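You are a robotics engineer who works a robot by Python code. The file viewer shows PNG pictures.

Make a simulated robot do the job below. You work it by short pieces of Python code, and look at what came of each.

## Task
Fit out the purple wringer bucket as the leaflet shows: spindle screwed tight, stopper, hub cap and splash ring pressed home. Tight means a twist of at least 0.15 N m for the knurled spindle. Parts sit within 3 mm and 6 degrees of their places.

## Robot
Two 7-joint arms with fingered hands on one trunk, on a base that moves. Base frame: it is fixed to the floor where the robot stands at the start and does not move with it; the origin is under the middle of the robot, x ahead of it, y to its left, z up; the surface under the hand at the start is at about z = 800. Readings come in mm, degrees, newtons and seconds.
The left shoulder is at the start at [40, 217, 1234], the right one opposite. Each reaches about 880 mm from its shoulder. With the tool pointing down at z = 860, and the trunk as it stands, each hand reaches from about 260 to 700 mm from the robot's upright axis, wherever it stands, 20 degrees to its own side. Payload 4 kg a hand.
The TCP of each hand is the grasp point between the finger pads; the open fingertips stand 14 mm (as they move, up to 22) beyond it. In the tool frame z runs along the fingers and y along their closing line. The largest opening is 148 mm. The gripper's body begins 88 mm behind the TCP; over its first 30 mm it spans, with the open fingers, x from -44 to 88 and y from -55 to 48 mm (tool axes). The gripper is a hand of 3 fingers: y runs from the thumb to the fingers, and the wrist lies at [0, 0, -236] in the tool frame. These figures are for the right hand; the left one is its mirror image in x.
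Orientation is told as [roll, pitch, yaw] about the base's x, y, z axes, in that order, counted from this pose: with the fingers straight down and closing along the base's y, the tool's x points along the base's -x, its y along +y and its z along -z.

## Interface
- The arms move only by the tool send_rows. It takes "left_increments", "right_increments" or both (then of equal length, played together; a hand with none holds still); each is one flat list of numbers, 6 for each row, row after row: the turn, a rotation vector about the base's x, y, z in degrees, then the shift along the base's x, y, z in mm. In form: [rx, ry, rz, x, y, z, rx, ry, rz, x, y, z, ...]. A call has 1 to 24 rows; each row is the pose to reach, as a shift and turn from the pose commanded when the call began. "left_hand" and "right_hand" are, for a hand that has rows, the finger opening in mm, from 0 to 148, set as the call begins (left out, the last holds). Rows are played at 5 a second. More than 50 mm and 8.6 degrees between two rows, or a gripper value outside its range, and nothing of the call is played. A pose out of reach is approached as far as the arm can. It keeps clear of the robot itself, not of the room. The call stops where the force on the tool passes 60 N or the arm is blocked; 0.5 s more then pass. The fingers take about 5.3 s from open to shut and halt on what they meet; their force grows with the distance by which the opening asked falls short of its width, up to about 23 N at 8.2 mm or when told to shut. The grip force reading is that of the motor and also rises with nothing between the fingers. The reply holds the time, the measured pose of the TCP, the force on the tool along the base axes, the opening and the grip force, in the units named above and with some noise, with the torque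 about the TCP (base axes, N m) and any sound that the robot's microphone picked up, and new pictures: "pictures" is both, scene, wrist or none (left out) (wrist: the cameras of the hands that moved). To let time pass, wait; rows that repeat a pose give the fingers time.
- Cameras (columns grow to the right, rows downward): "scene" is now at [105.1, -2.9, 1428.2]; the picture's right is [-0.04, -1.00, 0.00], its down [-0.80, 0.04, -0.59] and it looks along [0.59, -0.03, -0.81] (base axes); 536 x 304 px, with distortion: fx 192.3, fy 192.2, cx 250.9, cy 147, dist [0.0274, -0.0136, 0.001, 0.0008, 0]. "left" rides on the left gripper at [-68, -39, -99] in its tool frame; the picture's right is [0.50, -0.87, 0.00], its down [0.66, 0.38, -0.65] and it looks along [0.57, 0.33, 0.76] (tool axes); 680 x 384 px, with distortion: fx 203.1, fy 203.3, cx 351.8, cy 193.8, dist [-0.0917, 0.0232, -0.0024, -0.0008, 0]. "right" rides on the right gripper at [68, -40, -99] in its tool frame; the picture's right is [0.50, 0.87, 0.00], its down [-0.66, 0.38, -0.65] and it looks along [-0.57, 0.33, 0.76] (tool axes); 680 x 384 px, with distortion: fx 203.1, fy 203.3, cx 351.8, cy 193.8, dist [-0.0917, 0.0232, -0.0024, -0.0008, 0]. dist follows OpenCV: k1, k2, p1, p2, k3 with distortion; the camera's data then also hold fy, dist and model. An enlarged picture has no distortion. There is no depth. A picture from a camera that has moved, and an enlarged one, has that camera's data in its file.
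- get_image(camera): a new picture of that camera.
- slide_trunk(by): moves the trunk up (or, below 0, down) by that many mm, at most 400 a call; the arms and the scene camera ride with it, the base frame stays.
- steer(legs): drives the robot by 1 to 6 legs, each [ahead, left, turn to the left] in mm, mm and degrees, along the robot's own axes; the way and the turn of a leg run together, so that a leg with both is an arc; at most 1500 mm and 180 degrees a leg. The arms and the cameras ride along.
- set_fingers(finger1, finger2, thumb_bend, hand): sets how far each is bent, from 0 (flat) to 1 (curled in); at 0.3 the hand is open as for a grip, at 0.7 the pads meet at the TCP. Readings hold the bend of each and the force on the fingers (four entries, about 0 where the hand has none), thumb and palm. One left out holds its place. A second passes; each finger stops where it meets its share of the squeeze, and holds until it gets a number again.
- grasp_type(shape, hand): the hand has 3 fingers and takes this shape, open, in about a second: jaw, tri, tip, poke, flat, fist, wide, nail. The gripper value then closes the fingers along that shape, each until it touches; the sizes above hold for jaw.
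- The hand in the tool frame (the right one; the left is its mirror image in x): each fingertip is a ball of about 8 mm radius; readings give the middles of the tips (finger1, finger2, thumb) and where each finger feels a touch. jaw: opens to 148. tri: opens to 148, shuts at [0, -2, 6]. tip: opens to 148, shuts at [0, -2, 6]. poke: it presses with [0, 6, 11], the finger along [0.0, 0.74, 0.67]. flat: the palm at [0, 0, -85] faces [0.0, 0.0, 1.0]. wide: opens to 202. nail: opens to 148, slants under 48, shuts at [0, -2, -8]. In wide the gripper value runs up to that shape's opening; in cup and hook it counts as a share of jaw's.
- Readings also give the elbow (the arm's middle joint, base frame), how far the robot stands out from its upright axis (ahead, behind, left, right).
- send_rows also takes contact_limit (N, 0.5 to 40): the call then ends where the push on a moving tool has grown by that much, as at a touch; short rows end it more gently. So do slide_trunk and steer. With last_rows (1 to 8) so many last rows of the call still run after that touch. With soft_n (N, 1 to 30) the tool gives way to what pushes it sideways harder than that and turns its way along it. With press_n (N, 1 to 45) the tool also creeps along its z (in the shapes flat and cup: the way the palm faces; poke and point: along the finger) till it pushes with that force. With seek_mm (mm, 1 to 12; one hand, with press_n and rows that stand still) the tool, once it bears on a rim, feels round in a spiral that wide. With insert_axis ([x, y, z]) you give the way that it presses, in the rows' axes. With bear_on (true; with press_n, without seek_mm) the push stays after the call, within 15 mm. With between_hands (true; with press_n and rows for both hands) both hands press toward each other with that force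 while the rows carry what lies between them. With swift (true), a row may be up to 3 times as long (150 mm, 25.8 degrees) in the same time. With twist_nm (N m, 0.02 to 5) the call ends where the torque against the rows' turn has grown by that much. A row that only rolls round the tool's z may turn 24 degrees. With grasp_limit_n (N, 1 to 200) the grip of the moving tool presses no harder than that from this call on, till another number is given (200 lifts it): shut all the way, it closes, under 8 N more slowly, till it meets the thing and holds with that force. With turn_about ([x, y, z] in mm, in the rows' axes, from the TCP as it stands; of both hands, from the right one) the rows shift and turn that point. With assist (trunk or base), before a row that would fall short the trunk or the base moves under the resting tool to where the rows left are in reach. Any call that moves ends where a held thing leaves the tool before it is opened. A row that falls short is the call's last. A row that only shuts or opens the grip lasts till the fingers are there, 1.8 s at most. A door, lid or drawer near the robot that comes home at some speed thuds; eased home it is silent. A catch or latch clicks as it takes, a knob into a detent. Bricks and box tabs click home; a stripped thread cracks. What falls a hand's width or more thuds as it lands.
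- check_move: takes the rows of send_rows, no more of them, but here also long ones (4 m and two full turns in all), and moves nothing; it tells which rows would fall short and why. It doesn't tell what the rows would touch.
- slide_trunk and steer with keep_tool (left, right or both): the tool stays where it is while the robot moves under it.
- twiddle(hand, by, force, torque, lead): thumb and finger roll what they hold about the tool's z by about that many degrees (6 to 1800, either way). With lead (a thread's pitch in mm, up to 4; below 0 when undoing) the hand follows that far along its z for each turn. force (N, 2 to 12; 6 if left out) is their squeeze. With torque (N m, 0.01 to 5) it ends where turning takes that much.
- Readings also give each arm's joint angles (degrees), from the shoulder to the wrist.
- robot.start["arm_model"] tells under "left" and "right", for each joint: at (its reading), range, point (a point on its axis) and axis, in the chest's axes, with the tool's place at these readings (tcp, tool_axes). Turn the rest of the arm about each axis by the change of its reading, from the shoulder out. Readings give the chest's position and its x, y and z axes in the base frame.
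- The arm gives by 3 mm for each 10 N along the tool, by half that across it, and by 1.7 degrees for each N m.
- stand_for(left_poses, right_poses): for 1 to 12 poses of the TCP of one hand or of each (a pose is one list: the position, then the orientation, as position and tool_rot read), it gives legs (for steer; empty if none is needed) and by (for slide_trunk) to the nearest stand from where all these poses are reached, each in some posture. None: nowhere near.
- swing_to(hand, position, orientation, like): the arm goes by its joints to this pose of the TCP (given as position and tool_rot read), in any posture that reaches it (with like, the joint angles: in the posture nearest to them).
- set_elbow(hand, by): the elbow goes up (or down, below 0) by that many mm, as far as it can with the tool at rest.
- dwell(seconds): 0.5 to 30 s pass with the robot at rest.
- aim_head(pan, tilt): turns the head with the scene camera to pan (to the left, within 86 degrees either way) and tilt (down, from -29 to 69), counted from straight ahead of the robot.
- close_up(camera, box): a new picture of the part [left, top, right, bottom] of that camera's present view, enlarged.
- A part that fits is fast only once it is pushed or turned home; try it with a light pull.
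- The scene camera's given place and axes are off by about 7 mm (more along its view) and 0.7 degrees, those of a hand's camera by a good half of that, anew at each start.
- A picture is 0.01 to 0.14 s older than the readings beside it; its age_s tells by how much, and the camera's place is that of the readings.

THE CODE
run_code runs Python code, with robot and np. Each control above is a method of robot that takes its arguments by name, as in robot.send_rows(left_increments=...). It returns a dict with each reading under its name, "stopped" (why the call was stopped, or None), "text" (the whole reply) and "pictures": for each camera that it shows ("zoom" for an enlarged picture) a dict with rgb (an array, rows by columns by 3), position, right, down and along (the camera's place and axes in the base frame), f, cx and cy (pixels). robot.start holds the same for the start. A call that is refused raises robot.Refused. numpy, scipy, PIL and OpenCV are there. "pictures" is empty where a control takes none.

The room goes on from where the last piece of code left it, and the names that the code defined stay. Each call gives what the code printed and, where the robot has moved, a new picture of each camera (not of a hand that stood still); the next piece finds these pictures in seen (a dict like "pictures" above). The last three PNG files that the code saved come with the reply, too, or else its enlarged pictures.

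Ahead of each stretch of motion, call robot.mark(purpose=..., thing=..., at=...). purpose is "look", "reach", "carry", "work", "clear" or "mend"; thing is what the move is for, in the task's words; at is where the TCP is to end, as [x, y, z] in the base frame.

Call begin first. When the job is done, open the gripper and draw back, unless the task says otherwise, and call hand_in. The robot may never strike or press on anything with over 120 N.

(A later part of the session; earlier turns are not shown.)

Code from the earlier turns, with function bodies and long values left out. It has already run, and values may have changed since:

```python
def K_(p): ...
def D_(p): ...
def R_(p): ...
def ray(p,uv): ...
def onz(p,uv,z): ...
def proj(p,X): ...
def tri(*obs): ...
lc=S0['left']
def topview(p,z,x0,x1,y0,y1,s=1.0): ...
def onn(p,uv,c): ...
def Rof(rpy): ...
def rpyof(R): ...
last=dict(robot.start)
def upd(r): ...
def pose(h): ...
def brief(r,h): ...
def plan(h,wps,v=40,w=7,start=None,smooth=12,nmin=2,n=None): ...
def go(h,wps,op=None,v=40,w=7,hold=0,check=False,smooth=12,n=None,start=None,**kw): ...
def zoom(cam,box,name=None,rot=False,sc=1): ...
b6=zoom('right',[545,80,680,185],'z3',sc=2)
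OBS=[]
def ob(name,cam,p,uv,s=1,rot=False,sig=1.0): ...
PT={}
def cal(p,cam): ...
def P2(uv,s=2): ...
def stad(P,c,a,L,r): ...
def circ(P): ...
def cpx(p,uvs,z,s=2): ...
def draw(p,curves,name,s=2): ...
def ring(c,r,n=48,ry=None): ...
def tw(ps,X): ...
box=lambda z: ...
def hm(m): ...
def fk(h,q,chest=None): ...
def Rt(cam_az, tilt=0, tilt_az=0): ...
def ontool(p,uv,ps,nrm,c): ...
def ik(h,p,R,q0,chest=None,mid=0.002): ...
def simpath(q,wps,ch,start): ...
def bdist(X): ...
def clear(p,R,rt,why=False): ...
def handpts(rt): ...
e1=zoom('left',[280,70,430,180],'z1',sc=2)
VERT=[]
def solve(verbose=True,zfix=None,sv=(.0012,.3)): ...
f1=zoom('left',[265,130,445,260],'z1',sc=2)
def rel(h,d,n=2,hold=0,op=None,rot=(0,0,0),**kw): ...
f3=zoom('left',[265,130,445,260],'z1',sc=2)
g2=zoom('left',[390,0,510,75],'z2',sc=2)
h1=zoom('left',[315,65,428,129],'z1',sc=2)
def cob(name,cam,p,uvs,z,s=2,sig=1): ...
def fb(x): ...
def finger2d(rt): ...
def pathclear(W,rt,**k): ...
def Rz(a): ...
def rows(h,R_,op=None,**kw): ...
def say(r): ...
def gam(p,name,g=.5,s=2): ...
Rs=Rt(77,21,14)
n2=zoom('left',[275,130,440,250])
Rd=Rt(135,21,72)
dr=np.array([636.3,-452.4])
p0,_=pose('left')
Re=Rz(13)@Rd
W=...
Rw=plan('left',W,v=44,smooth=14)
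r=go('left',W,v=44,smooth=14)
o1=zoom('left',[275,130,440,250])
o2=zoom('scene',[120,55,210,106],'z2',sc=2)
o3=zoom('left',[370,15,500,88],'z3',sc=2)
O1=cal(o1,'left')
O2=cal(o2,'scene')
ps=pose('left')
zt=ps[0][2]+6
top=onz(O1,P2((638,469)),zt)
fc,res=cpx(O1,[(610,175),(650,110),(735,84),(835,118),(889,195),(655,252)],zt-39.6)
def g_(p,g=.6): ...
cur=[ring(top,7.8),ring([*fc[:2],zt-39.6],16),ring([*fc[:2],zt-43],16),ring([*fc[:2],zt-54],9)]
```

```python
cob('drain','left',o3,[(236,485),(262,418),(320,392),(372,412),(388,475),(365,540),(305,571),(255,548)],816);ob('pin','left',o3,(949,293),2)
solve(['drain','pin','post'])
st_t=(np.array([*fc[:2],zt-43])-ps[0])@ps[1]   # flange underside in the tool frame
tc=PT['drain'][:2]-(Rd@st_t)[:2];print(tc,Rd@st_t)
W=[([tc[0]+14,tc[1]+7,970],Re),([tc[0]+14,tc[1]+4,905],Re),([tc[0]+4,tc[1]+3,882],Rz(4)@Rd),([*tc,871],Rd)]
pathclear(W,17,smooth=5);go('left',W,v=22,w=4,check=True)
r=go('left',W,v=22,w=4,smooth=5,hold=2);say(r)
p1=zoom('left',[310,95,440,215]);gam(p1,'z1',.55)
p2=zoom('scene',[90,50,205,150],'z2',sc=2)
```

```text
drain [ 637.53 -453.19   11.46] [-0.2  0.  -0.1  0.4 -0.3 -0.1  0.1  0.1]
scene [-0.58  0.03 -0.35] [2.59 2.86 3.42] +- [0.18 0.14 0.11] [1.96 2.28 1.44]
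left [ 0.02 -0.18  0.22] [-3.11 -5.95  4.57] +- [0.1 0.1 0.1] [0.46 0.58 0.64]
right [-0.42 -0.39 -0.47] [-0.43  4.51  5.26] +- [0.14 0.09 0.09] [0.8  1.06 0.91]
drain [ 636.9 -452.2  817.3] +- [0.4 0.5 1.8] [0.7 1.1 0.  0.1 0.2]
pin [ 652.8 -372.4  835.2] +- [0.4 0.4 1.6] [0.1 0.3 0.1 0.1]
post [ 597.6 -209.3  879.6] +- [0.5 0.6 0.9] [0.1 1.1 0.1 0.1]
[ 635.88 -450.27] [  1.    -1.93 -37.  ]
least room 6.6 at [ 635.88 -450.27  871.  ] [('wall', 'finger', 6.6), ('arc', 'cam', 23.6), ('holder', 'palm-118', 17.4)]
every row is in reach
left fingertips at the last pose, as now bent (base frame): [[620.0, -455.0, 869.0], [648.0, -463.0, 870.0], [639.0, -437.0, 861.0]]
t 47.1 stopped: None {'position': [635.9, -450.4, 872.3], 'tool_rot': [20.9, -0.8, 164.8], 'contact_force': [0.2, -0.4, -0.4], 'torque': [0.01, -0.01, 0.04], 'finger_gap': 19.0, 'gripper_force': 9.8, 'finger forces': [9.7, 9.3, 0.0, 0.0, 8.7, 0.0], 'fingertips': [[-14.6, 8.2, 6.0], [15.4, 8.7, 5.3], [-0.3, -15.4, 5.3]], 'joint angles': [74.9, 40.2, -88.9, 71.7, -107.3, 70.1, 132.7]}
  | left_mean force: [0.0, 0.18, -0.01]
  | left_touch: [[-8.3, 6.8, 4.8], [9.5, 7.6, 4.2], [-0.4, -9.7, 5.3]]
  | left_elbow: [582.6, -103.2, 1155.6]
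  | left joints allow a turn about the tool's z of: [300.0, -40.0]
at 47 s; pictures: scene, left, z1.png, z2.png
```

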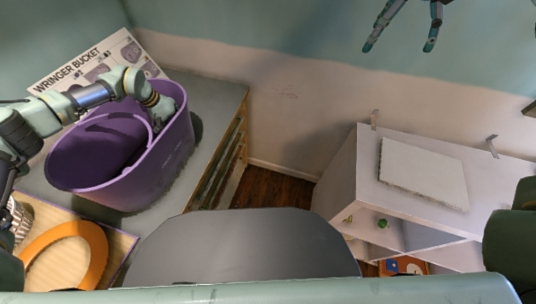

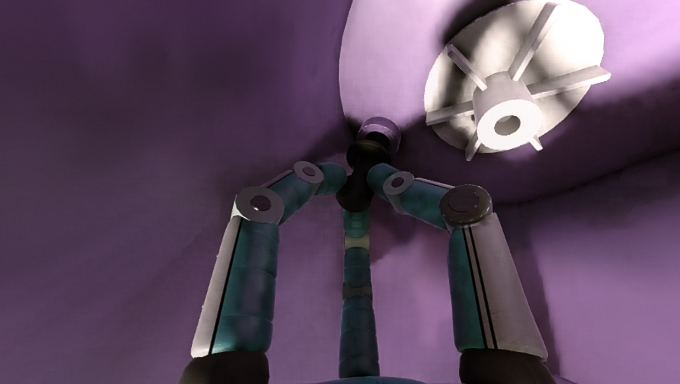

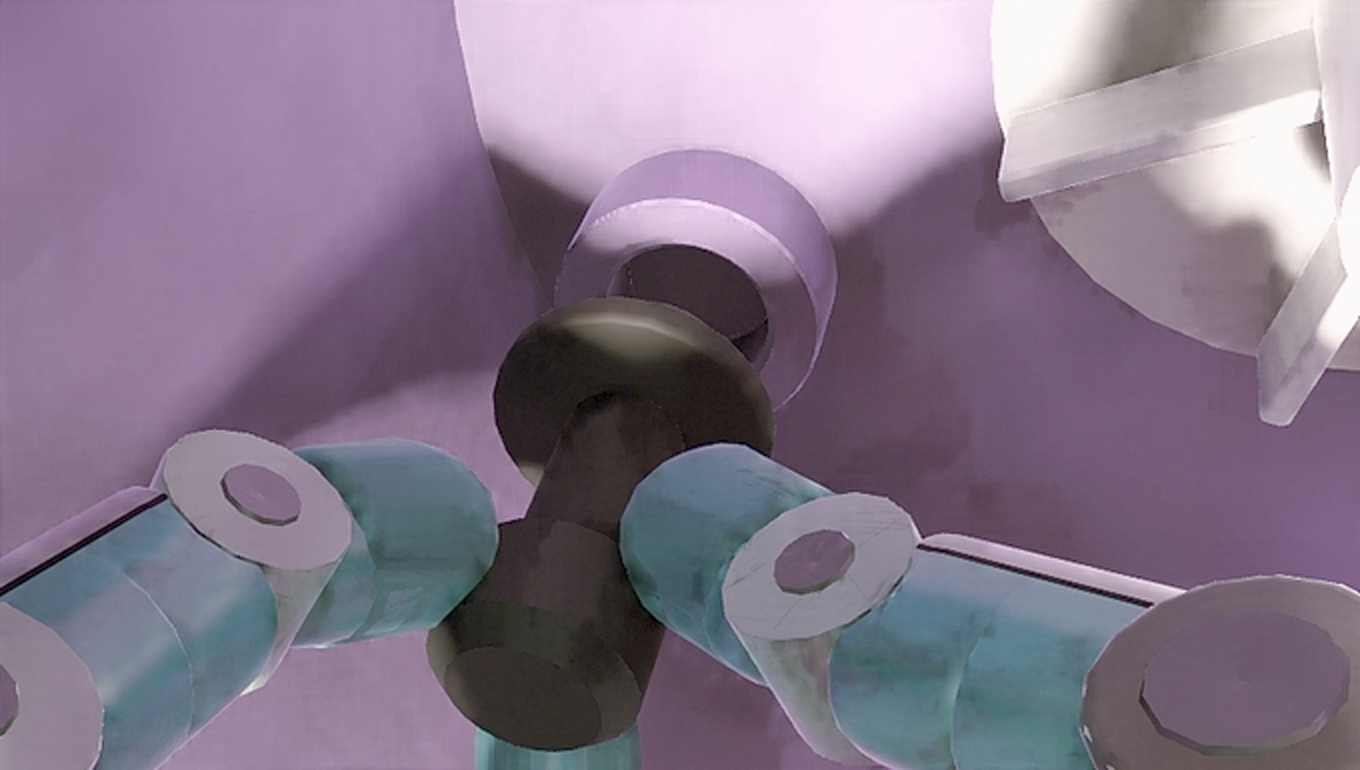

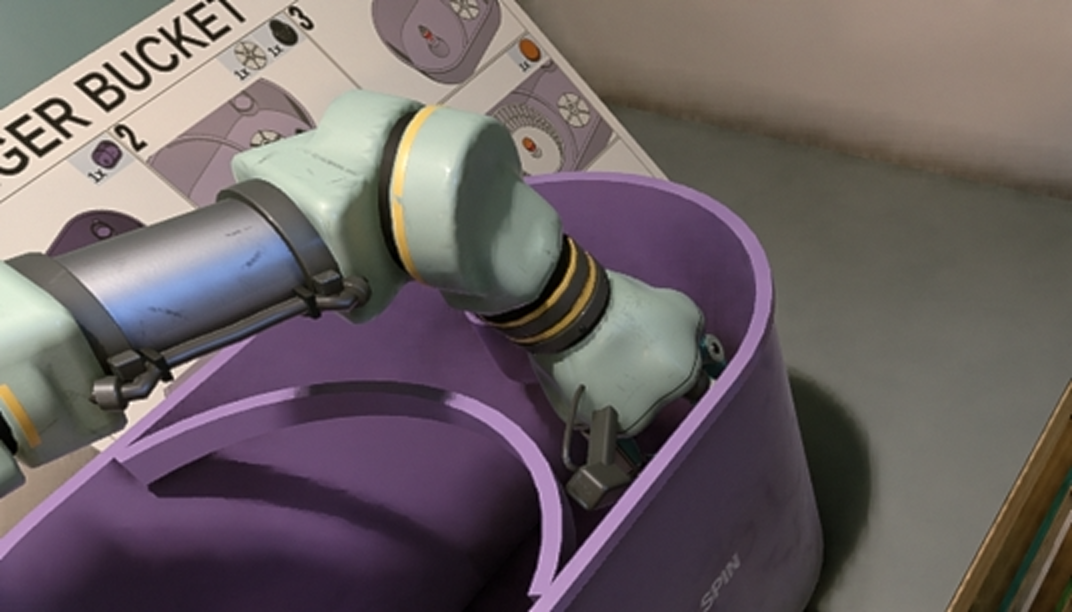

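```python
P1=cal(p1,'left');ps=pose('left')
dpx=[(556,295),(575,240),(620,211),(675,203),(740,220),(790,262),(818,320),(812,368),(780,407)]
for z in (813,816,819):print(z,cpx(P1,dpx,z))
cob('drain','left',p1,dpx,816);solve(['drain','pin','post']);P1=cal(p1,'left')
f_=tw(ps,st_t)[0];print(f_);d_=PT['drain']
draw(g_(P1,.55),[ring(f_,16),ring(f_+[0,0,3.4],16),ring(f_+[0,0,43],7.8),ring([*f_[:2],d_[2]],17),ring([*f_[:2],d_[2]],11),ring([*f_[:2],806],17)],'z1');
```

```text
813 (array([ 637.46, -455.99,   17.34]), array([-0.2,  0.2,  0. , -0. , -0. , -0.2,  0.1,  0.1, -0. ]))
816 (array([ 636.29, -453.97,   16.95]), array([-0.2,  0.2,  0. , -0. , -0. , -0.2,  0.1,  0.1, -0. ]))
819 (array([ 635.11, -451.95,   16.56]), array([-0.2,  0.2,  0. , -0. , -0. , -0.2,  0.1,  0.1, -0. ]))
drain [ 636.29 -453.97   16.95] [-0.2  0.2  0.  -0.  -0.  -0.2  0.1  0.1 -0. ]
scene [-0.58  0.04 -0.33] [2.64 2.95 3.29] +- [0.18 0.14 0.11] [1.95 2.28 1.44]
left [ 0.01 -0.22  0.21] [-2.83 -5.87  4.54] +- [0.09 0.1  0.09] [0.44 0.56 0.63]
right [-0.4  -0.4  -0.46] [-0.58  4.62  5.02] +- [0.14 0.09 0.08] [0.8  1.06 0.9 ]
drain [ 636.5 -452.6  817.1] +- [0.3 0.5 1.2] [0.7 1.4 0.2 0.1 0.4 0.3]
pin [ 652.6 -372.6  835.2] +- [0.4 0.3 1.5] [0.1 0.3 0.1 0.1]
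post [ 597.4 -209.4  879.6] +- [0.5 0.6 0.9] [0.1 1.  0.  0.1]
[ 637.09 -452.33  835.31]
at 47 s; pictures: z1.png
```

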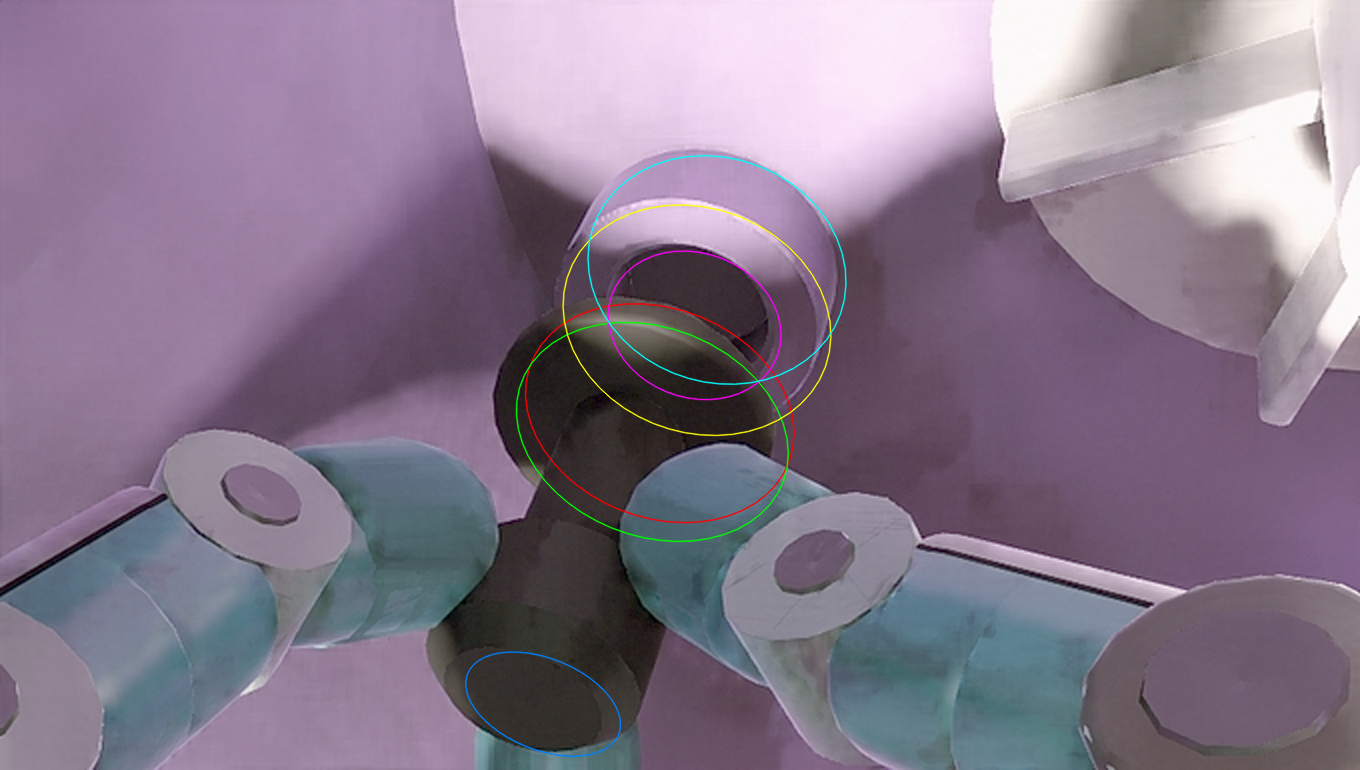

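```python
ca_=np.radians(40.9);RCT=np.stack([[.5,-.8660,0],[.8660*np.cos(ca_),.5*np.cos(ca_),-np.sin(ca_)],[.8660*np.sin(ca_),.5*np.sin(ca_),np.cos(ca_)]],1);PCT=np.array([-68,-39.3,-99.3])
def cpose(p):
    R=R_(p)@RCT.T;u,s,vt=np.linalg.svd(R);R=u@vt;return p['position']-R@PCT,R
for n,p,q in (('start',lc,robot.start['left_position']),('e1',e1,[665.5,254.9,929.2]),('f1',f1,[679.8,253.1,841.2]),('f3',f3,[676.8,257.7,840.2]),('h1',h1,[657.0,-396.5,1081.4]),('n2',n2,[548.7,268.5,856.5]),('o1',o1,[649,-440.7,1064.9]),('p1',p1,last['left_position'])):
    P,R=cpose(p);print(n,P,P-q,rpyof(R))
for i in range(3):
    r=robot.get_image(camera='left');print(r.get('left_position'),cpose(r['pictures']['left'])[0])
ps=cpose(p1);zt=ps[0][2]+6
top=onz(P1,P2((523,699)),zt);fc,res=cpx(P1,[(494,403),(534,338),(619,312),(719,346),(773,423),(539,480)],zt-39.6);print(top,fc,res,cpx(P1,dpx,817))
```

```text
start [ 497.51  249.42 1167.64] [-0.69 -0.38  1.14] [ 0.01  0.11 -0.  ]
e1 [666.83 254.75 929.62] [ 1.33 -0.15  0.42] [  3.62  -4.81 -30.04]
f1 [679.44 252.84 841.51] [-0.36 -0.26  0.31] [  3.36  -5.01 -29.96]
f3 [677.64 256.15 840.58] [ 0.84 -1.55  0.38] [  3.35  -5.03 -30.03]
h1 [ 657.81 -393.74 1081.39] [ 0.81  2.76 -0.01] [ 3.48 -5.11 50.91]
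n2 [548.48 269.41 855.97] [-0.22  0.91 -0.53] [ 21.21  -1.09 107.09]
o1 [ 649.51 -439.66 1064.39] [ 0.51  1.04 -0.51] [ 20.95  -1.21 177.65]
p1 [ 634.75 -449.59  872.43] [-1.15  0.81  0.13] [ 20.76  -0.89 164.73]
None [ 634.75 -449.59  872.43]
None [ 634.75 -449.59  872.43]
None [ 634.75 -449.59  872.43]
[ 635.43 -453.25  878.43] [ 635.22 -452.85   16.22] [ 0.7 -0.4 -0.1  0.2  0.  -0.4] (array([ 636.07, -453.21,   16.82]), array([-0.2,  0.2,  0. , -0. , -0. , -0.2,  0.1,  0.1, -0. ]))
at 47 s; pictures: none, as the robot has not moved
```

```python
_pose=pose
def pose(h):
    if h=='left':return cpose(robot.get_image(camera='left')['pictures']['left'])
    return _pose(h)
r=rows('left',[[0,0,0,.8,0,-z] for z in (3,6,9,11,13,15,17,19,21,23)],contact_limit=7)
print(pose('left')[0])
q1=zoom('left',[310,95,440,215]);gam(q1,'z1',.55)
```

```text
t 49.4 stopped: None {'position': [636.1, -449.5, 852.9], 'tool_rot': [21.0, -0.9, 164.8], 'contact_force': [-1.1, 0.2, 5.7], 'torque': [-0.06, 0.01, 0.01], 'finger_gap': 19.8, 'gripper_force': 14.0, 'finger forces': [13.5, 12.4, 0.0, 0.1, 11.3, 0.1], 'fingertips': [[-14.0, 7.7, 4.9], [15.4, 8.7, 5.3], [-0.3, -15.4, 5.3]], 'joint angles': [72.7, 39.4, -88.4, 69.5, -106.9, 68.1, 131.6]}
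  | left_touch: [[-8.7, 6.8, 5.5], [10.3, 6.8, 4.0], [-0.5, -10.2, 4.6]]
  | left_elbow: [582.2, -108.2, 1143.9]
  | left joints allow a turn about the tool's z of: [300.0, -40.0]
  | heard: snap
[ 636.05 -450.34  853.6 ]
at 49 s; pictures: scene, left, z1.png
```

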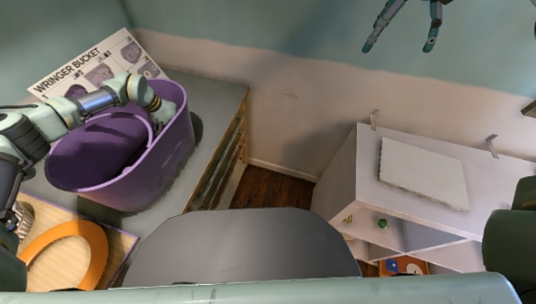

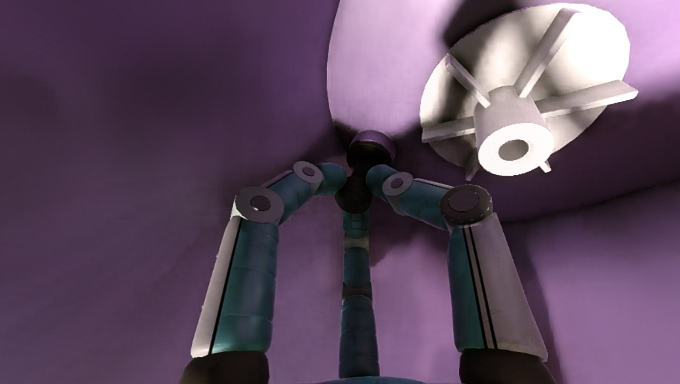

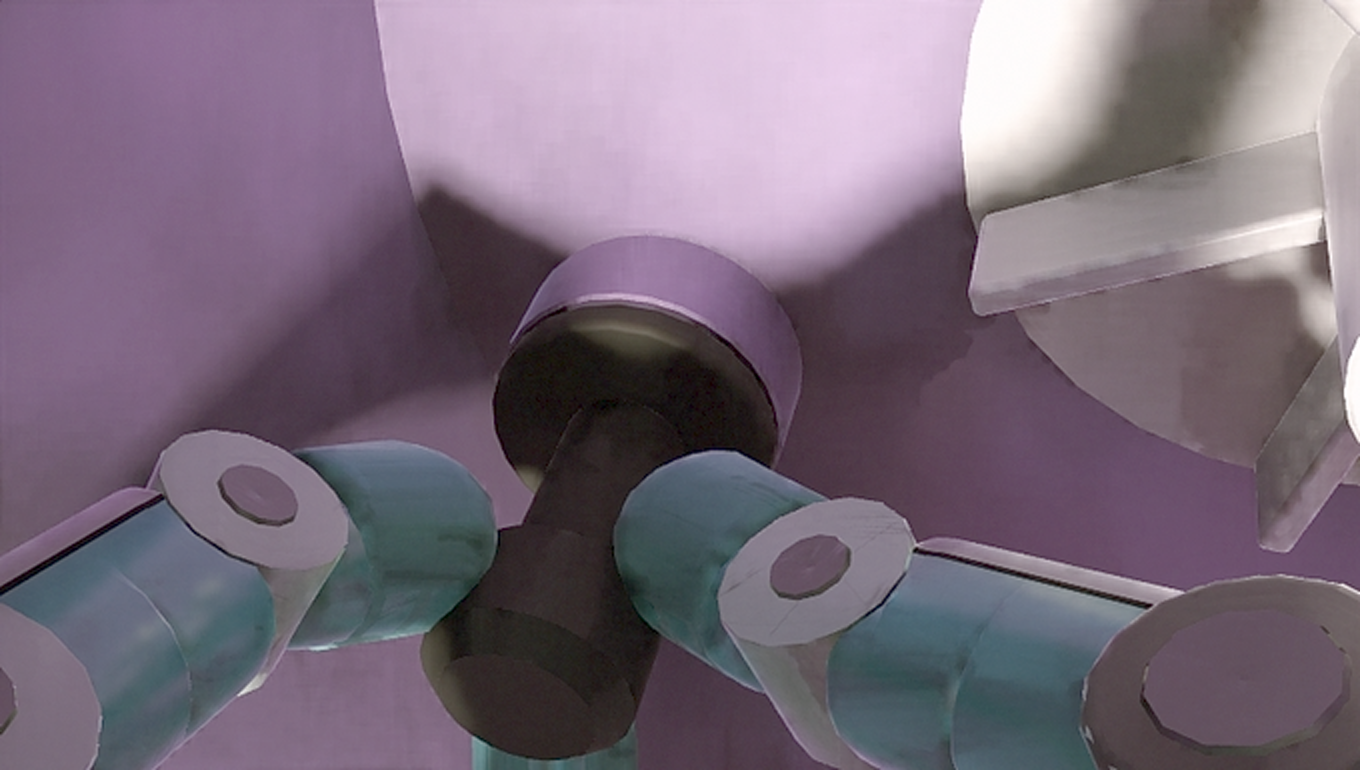

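```python
robot.mark(purpose='work',thing='stopper',at=[636,-450,855])
r=rows('left',[[0,0,0,0,0,z] for z in (3,5.5,7,7,7)])
print(pose('left')[0])
q2=zoom('left',[310,95,440,215]);gam(q2,'z1',.55)
```

```text
t 50.7 stopped: None {'position': [636.2, -450.7, 854.6], 'tool_rot': [20.7, -0.9, 164.8], 'contact_force': [-0.1, -2.5, -4.8], 'torque': [0.02, -0.02, 0.03], 'finger_gap': 19.2, 'gripper_force': 13.9, 'finger forces': [11.4, 10.6, 0.0, 0.1, 10.1, 0.1], 'fingertips': [[-14.4, 8.3, 6.1], [15.4, 8.7, 5.3], [-0.3, -15.4, 5.3]], 'joint angles': [73.0, 39.6, -88.6, 70.2, -107.2, 68.5, 132.1]}
  | left_mean force: [-0.35, -2.02, -3.01]
  | left_touch: [[-8.5, 7.2, 5.8], [10.4, 6.8, 3.7], [-0.4, -9.8, 4.8]]
  | left_elbow: [583.1, -103.5, 1146.8]
  | left joints allow a turn about the tool's z of: [300.0, -40.0]
[ 636.29 -449.48  854.47]
at 51 s; pictures: scene, z1.png
```

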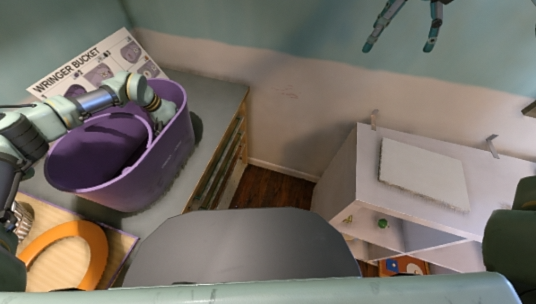

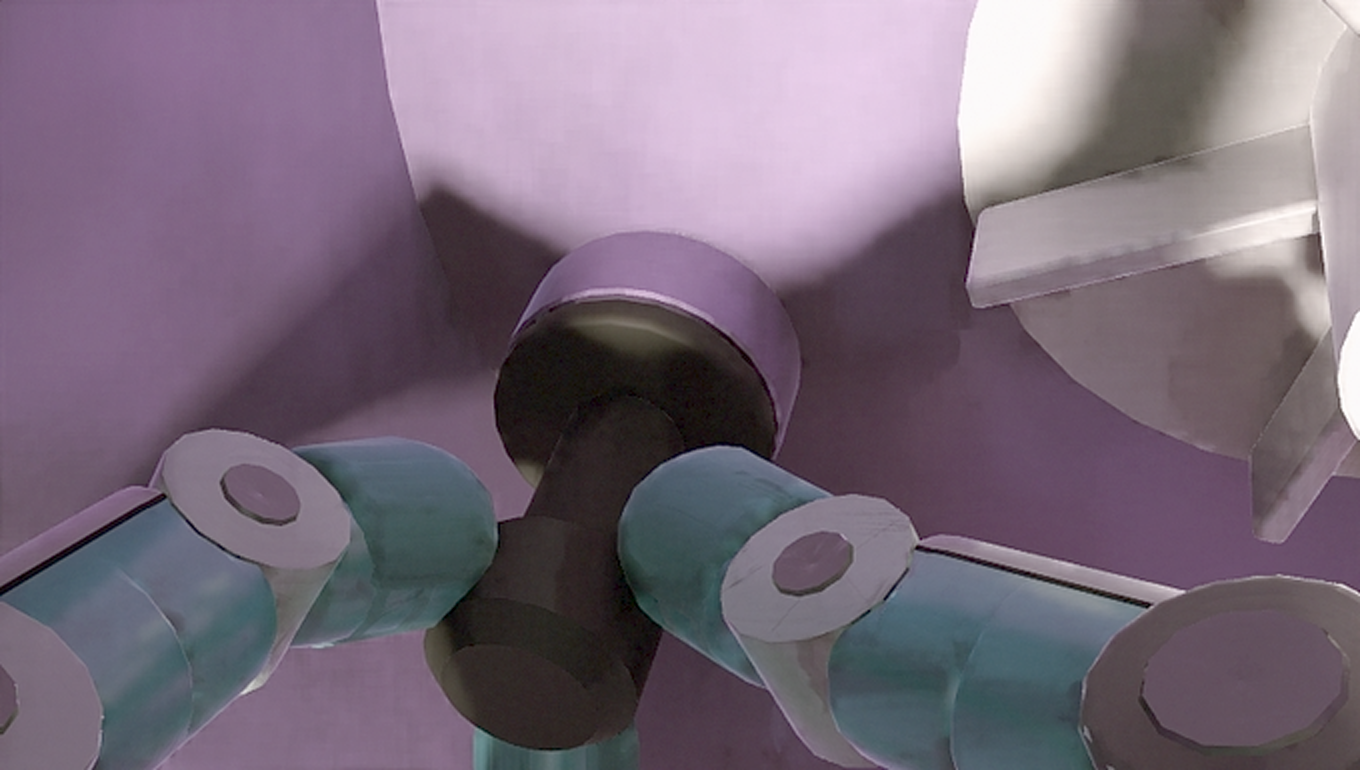

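```python
ps=pose('left');st=(np.array([635.6,-449.6,856.4]),ps[1])
W=[([637.5,-445.5,874],Rd),([tc[0]+6,tc[1]+7,884],Rz(5)@Rd),([tc[0]+15,tc[1]+6,905],Re),([tc[0]+15,tc[1]+8,970],Re),([648,-430,1055],Re)]
pathclear(W,21.5,smooth=5,start=(np.array([636,-449.6,854]),ps[1]))
Rw=np.vstack([[[0,0,0,.3,0,-2.2]]*4,plan('left',W,v=24,w=5,smooth=5,start=st)]);print(Rw[:8])
robot.mark(purpose='clear',thing='stopper',at=[648,-430,1055])
r=rows('left',Rw,op=28)
q3=zoom('left',[370,15,510,95]);gam(q3,'z1',.7)
G2=cal(g2,'left');B6=cal(b6,'right');c=PT['spindle'];print(c)
cur=[ring(c,4.5),ring(c-[0,0,3],6),ring([*c[:2],833],6),ring([*c[:2],833],14.5),ring([*c[:2],818],15),ring([*c[:2],806],17)]
draw(G2,cur,'z2');draw(B6,cur,'z3');
```

```text
least room 5.1 at [ 636.28 -448.83  857.77] [('wall', 'finger', 5.1), ('arc', 'palm-200', 21.6), ('holder', 'palm-136', 14.4)]
[[ 0.    0.    0.    0.3   0.   -2.2 ]
 [ 0.    0.    0.    0.3   0.   -2.2 ]
 [ 0.    0.    0.    0.3   0.   -2.2 ]
 [ 0.    0.    0.    0.3   0.   -2.2 ]
 [-0.16  0.14  0.11  1.15  2.44 10.49]
 [-0.27  0.23  3.17  4.56  5.45 23.69]
 [-0.28  0.22  7.72  9.19  6.01 34.4 ]
 [-0.29  0.21 12.15 14.17  5.47 46.61]]
t 54.5 stopped: None {'position': [648.9, -429.8, 1054.9], 'tool_rot': [21.0, -1.2, 177.8], 'contact_force': [0.3, 0.4, 0.1], 'torque': [0.04, -0.01, -0.03], 'finger_gap': 28.2, 'gripper_force': 0.0, 'finger forces': [0.1, 0.0, 0.0, 0.0, 0.0, 0.0], 'fingertips': [[-19.1, 11.3, 6.9], [18.9, 10.4, 6.6], [0.1, -21.1, 5.9]], 'joint angles': [93.3, 47.1, -87.3, 83.4, -110.8, 88.7, 146.7]}
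  | left_elbow: [598.3, -67.3, 1251.5]
  | left joints allow a turn about the tool's z of: [320.0, -30.0]
[732.86 340.21 882.25]
at 55 s; pictures: scene, left, z1.png, z2.png, z3.png
```

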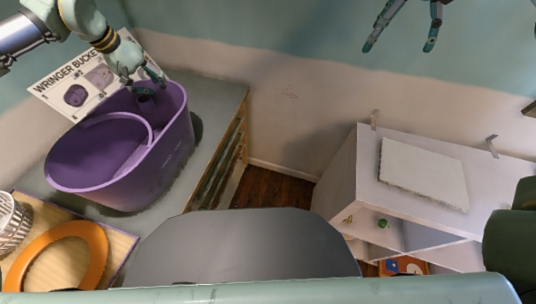

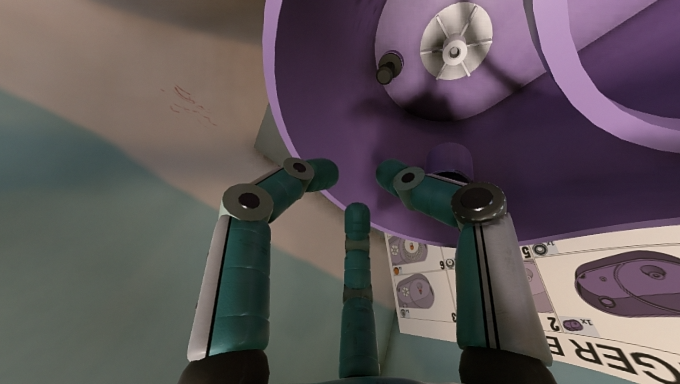

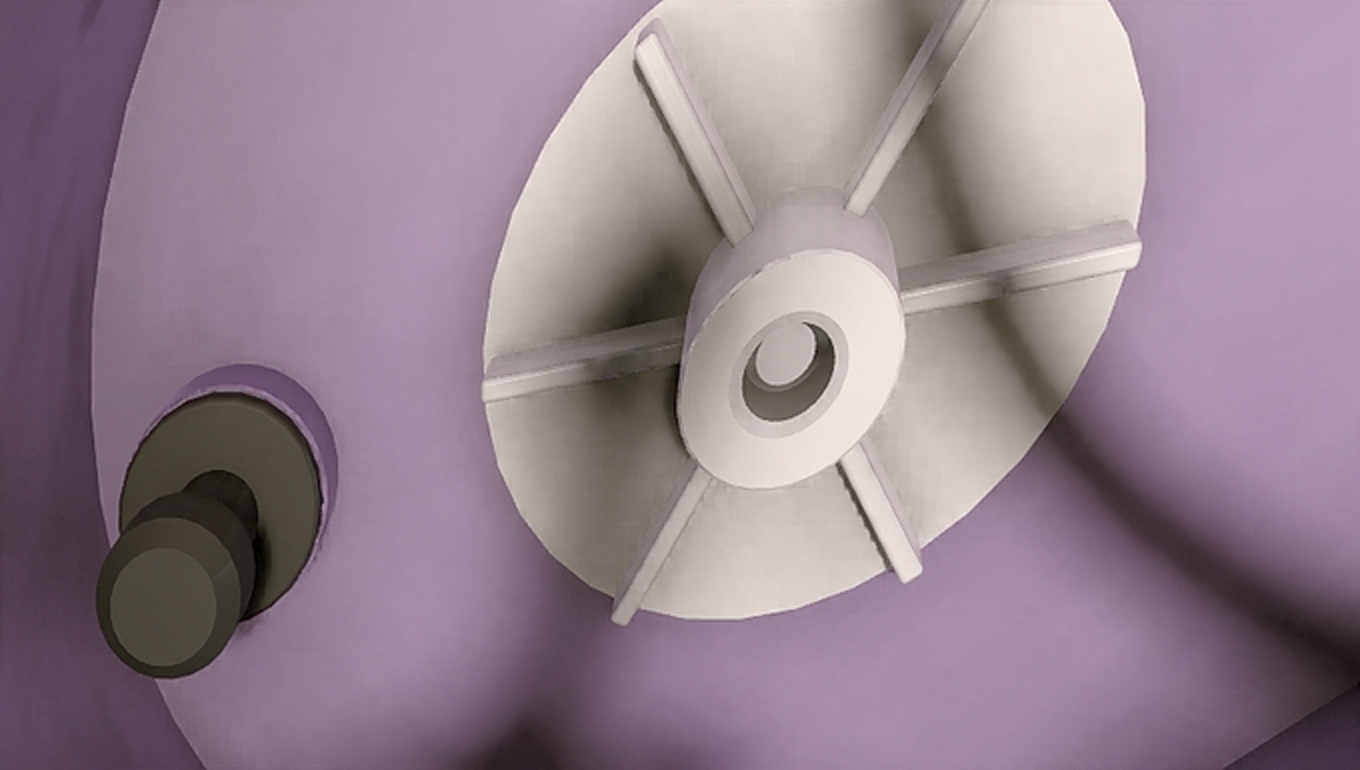

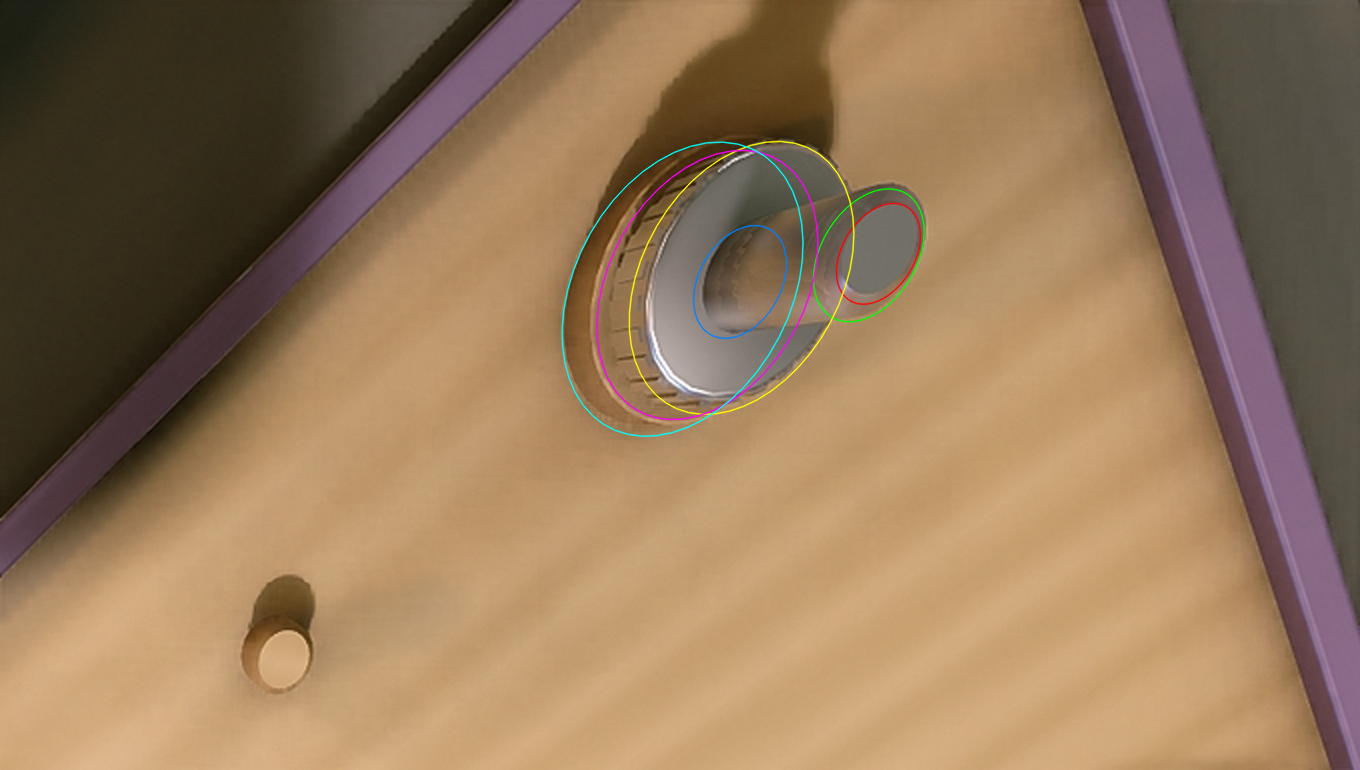

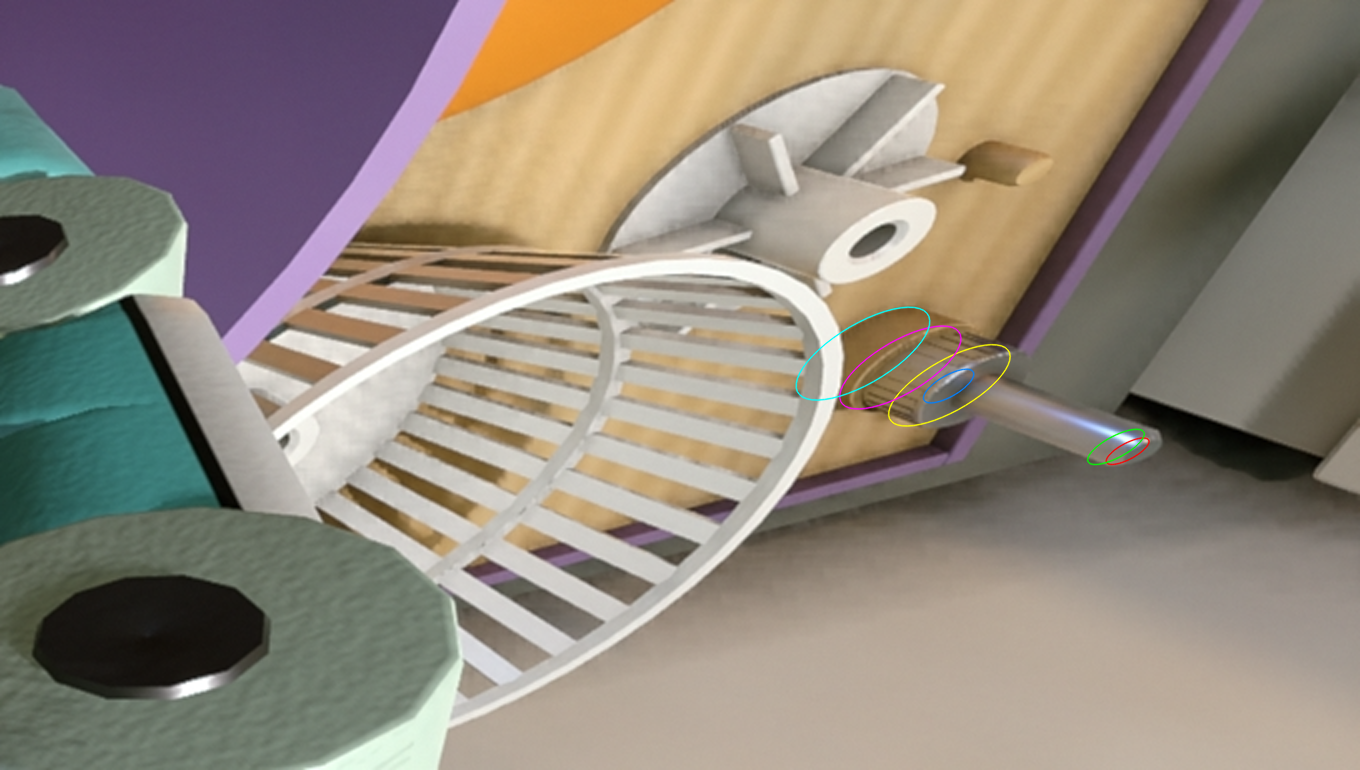

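```python
Q3=cal(q3,'left');print(onz(Q3,P2((787,354)),835.2),PT['pin'],onz(Q3,P2((163,606)),860))
Rv=Rt(150)
W=[([635,-100,1065],Rt(149,8,85)),([700,240,1040],Rv),([732.8,340.2,995],Rv)]
pathclear(W,25,smooth=30);go('left',W,v=44,smooth=30,check=True)
robot.mark(purpose='reach',thing='spindle',at=[732.8,340.2,836])
r=go('left',W,v=44,smooth=30,op=44);say(r)
if not r['stopped']:
    r=upd(robot.slide_trunk(by=-80));brief(r,'left');say(r)
s1=zoom('left',[290,95,420,205],'z1',sc=2);print(pose('left')[0],last['chest position'])
```

```text
[ 652.76 -373.42  835.2 ] [ 652.63 -372.65  835.23] [ 636.41 -453.43  860.  ]
least room 21.3 at [ 644.92 -345.8  1057.39] [('wall', 'finger', 91.9), ('arc', 'finger', 21.3), ('holder', 'finger', 86.3)]
every row is in reach
left fingertips at the last pose, as now bent (base frame): [[715.0, 328.0, 989.0], [753.0, 328.0, 989.0], [733.0, 360.0, 989.0]]
t 59.8 stopped: None {'position': [735.1, 339.2, 996.7], 'tool_rot': [0.3, 0.2, -179.7], 'contact_force': [0.5, -0.6, 0.9], 'torque': [0.04, -0.01, 0.0], 'finger_gap': 45.0, 'gripper_force': 0.1, 'finger forces': [0.0, 0.0, 0.0, 0.0, 0.0, 0.0], 'fingertips': [[-26.5, 14.7, 5.8], [25.4, 14.9, 6.4], [-0.2, -30.1, 5.7]], 'joint angles': [95.3, 104.9, -91.2, 45.2, -129.6, 111.5, 42.8]}
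  | left_elbow: [463.0, 259.3, 1228.2]
  | left joints allow a turn about the tool's z of: [220.0, -140.0]
t 61.3 stopped: None {'position': [735.6, 339.0, 915.7], 'tool_rot': [0.4, 0.4, -179.8], 'contact_force': [-0.4, 0.3, -0.1], 'torque': [-0.01, -0.01, 0.0], 'finger_gap': 45.0, 'gripper_force': 0.0, 'finger forces': [0.1, 0.0, 0.0, 0.1, 0.0, 0.0], 'fingertips': [[-26.5, 14.7, 5.8], [25.4, 14.9, 6.4], [-0.2, -30.1, 5.7]], 'joint angles': [95.7, 105.0, -91.1, 45.5, -130.1, 111.9, 42.9]}
  | left_elbow: [464.6, 259.3, 1146.6]
[734.87 338.34 917.2 ] [48.6, -141.3, 1152.2]
at 61 s; pictures: scene, right, left, z1.png
```

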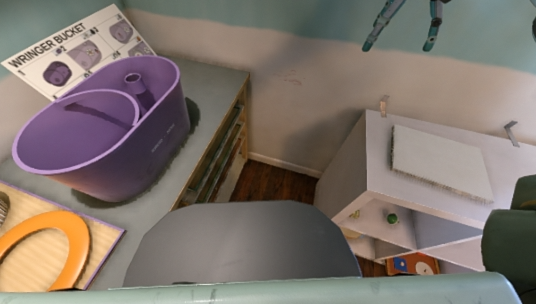

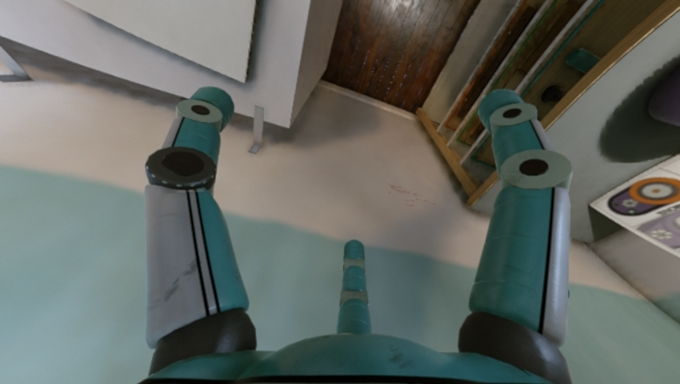

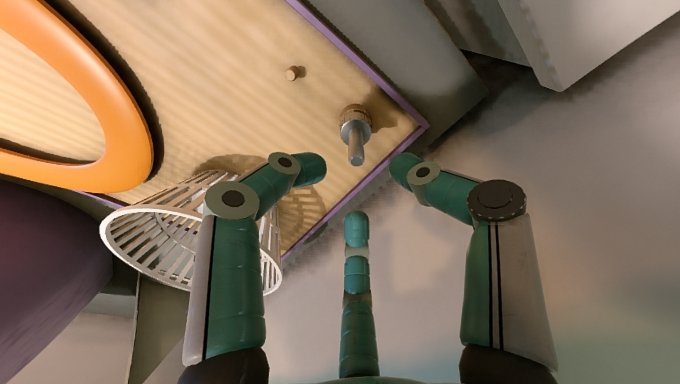

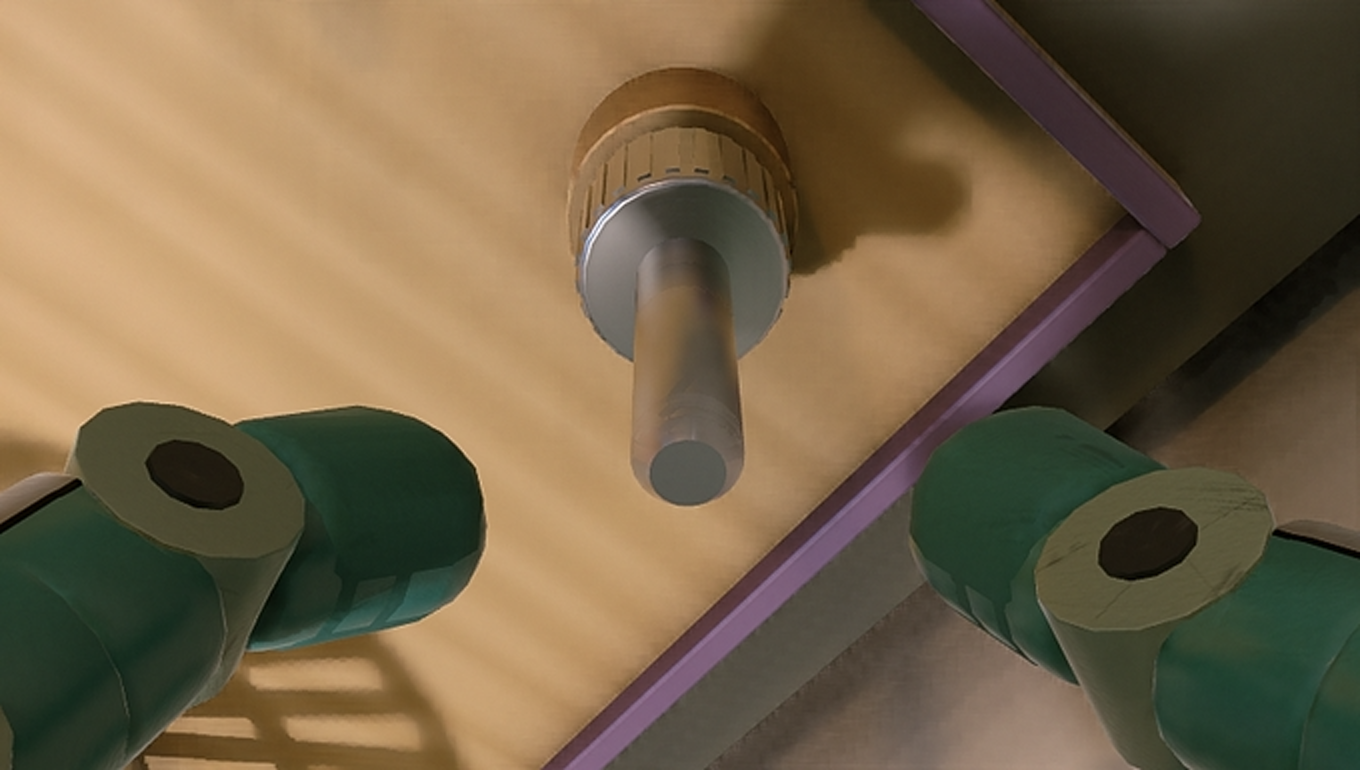

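```python
s2=zoom('left',[0,0,175,205],'z2',sc=2)
OBS[:]=[o for o in OBS if not(o['name']=='spindle' and o['cam']!='left')]
ob('spindle','left',s1,(688,472),2)
cob('knurl','left',s1,[(582,272),(610,208),(685,181),(760,210),(787,272),(757,340),(615,345)],837)
cob('knurl','left',g2,[(648,310),(680,205),(780,143),(835,170),(810,345),(720,398),(665,370)],837)
VERT.append(('spindle','knurl'))
solve(['spindle','knurl','post'])
c=PT['spindle'];k=PT['knurl']
draw(cal(s1,'left'),[ring(c,4),ring(c-[0,0,3],6),ring(k,6),ring(k,14),ring(k-[0,0,14],14.3),ring([*c[:2],819],16.5),ring([*c[:2],806],16.5)],'z1');
```

```text
knurl [733.38 339.28  13.22] [ 0.1  0.2 -0.3  0.   0.2 -0.1 -0.1]
knurl [732.86 340.92  13.24] [-0.2  0.3  0.  -0.2  0.1  0.2 -0.1]
scene [-0.61  0.03 -0.35] [2.74 2.62 3.23] +- [0.18 0.14 0.12] [1.98 2.3  1.44]
left [ 0.02 -0.23  0.21] [-2.74 -5.88  4.62] +- [0.09 0.1  0.09] [0.42 0.56 0.58]
right [-0.37 -0.37 -0.48] [-0.71  4.74  5.08] +- [0.15 0.1  0.09] [0.81 1.07 0.9 ]
knurl [731.  340.6 842.7] +- [1.4 0.6 3.8] [0.  0.2]
post [ 597.4 -209.4  879.5] +- [0.5 0.6 0.9] [0.1 0.9 0.1 0.1]
spindle [731.  340.5 887.8] +- [1.4 0.6 2.9] [0.1 0. ]
at 61 s; pictures: z2.png, z1.png
```

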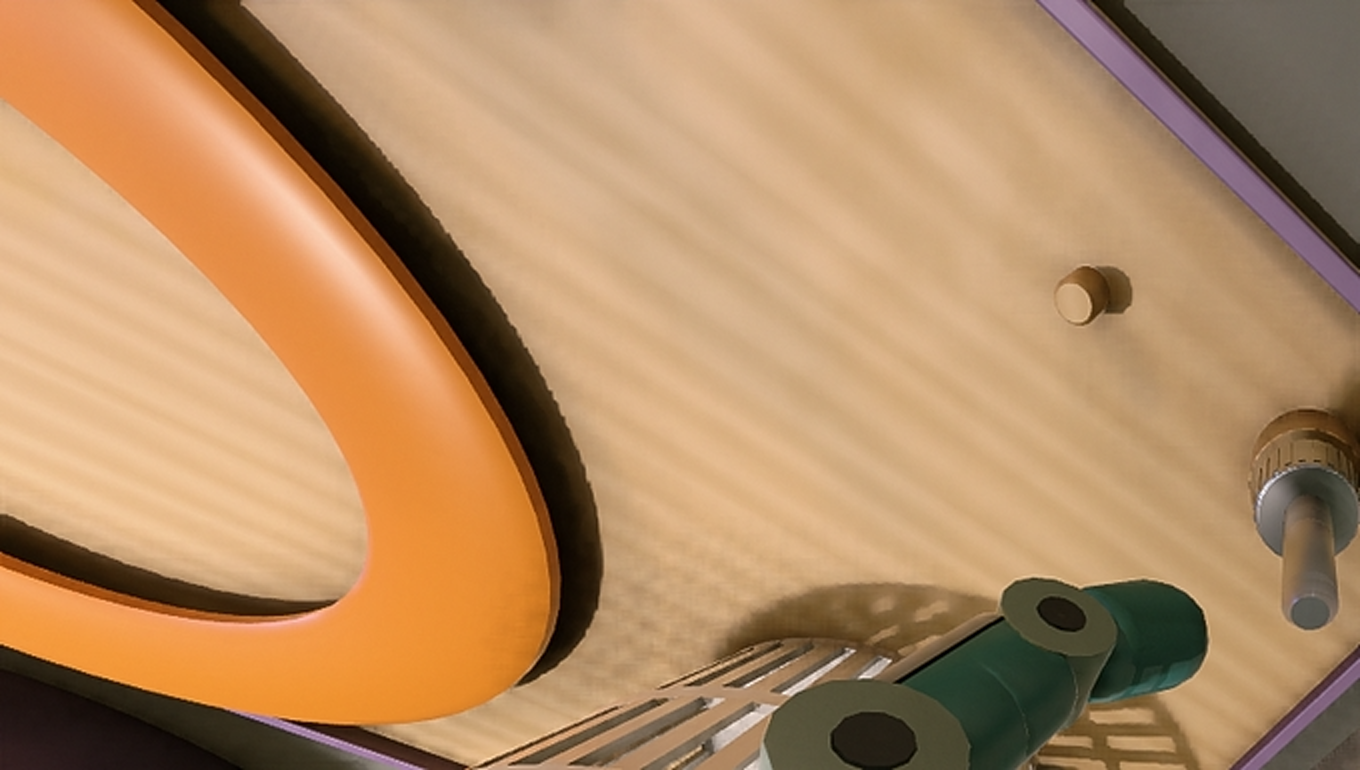

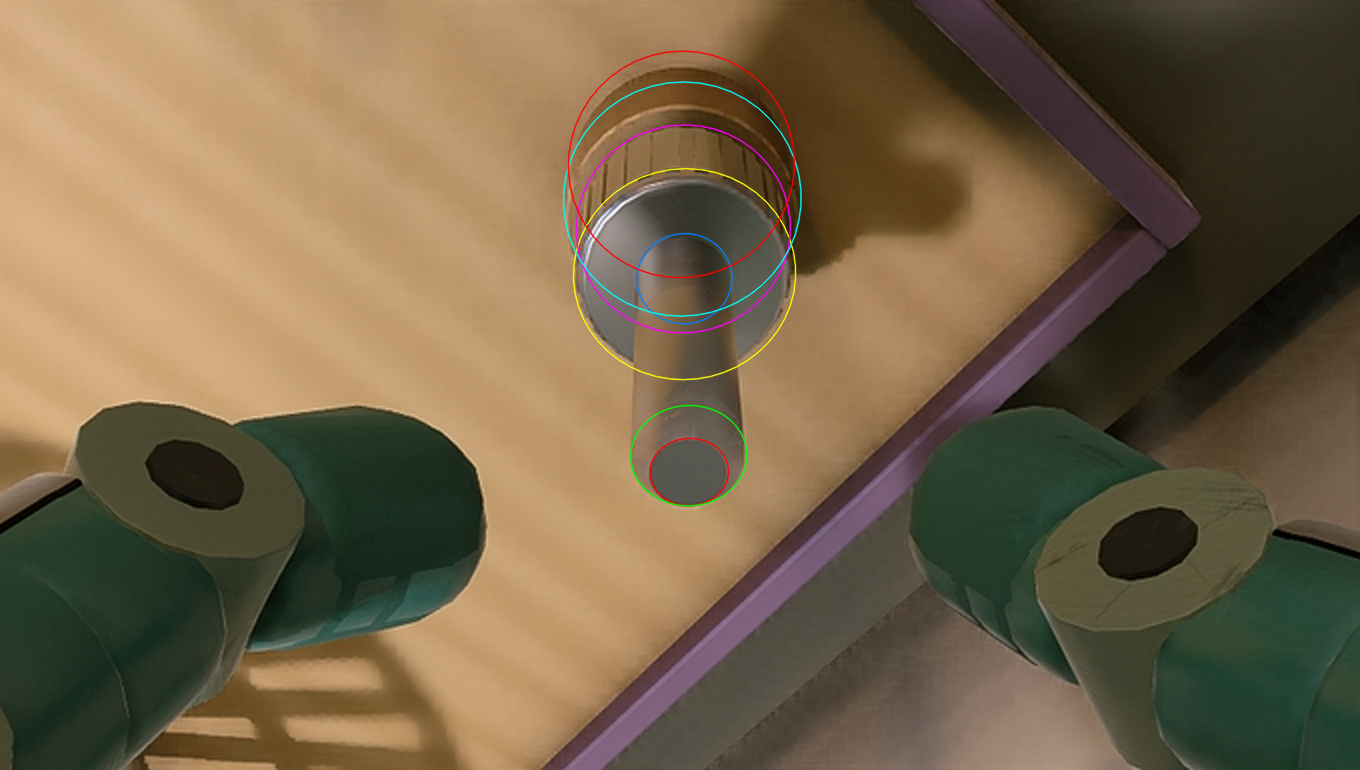

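```python
ob('spindle','right',b6,(1140,448),2,sig=2);ob('peg','left',s2,(1073,303),2)
W=[([732.8,339.7,890],Rv),([732.8,339.7,837],Rv)]
go('left',W,v=18,check=True)
r=go('left',W,v=18,op=40,hold=1,smooth=5);say(r)
s3=zoom('left',[270,140,445,310],'z1',sc=2);print(pose('left')[0],rpyof(pose('left')[1]))
```

```text
every row is in reach
left fingertips at the last pose, as now bent (base frame): [[707.0, 325.0, 829.0], [759.0, 325.0, 829.0], [733.0, 370.0, 829.0]]
t 63.0 stopped: None {'position': [733.1, 340.4, 835.9], 'tool_rot': [-0.1, -0.1, -179.8], 'contact_force': [-0.1, 0.0, -0.5], 'torque': [0.02, 0.01, 0.01], 'finger_gap': 38.6, 'gripper_force': 0.0, 'finger forces': [0.0, 0.0, 0.0, 0.0, 0.0, 0.0], 'fingertips': [[-23.7, 13.5, 6.2], [23.9, 14.4, 6.1], [-0.5, -27.8, 6.3]], 'joint angles': [108.4, 104.4, -117.7, 42.8, -114.7, 95.7, 49.1]}
  | left_elbow: [467.9, 255.8, 1117.6]
  | left joints allow a turn about the tool's z of: [220.0, -130.0]
[733.3  339.17 836.1 ] [  -0.18   -0.15 -179.78]
at 63 s; pictures: scene, left, z1.png
```

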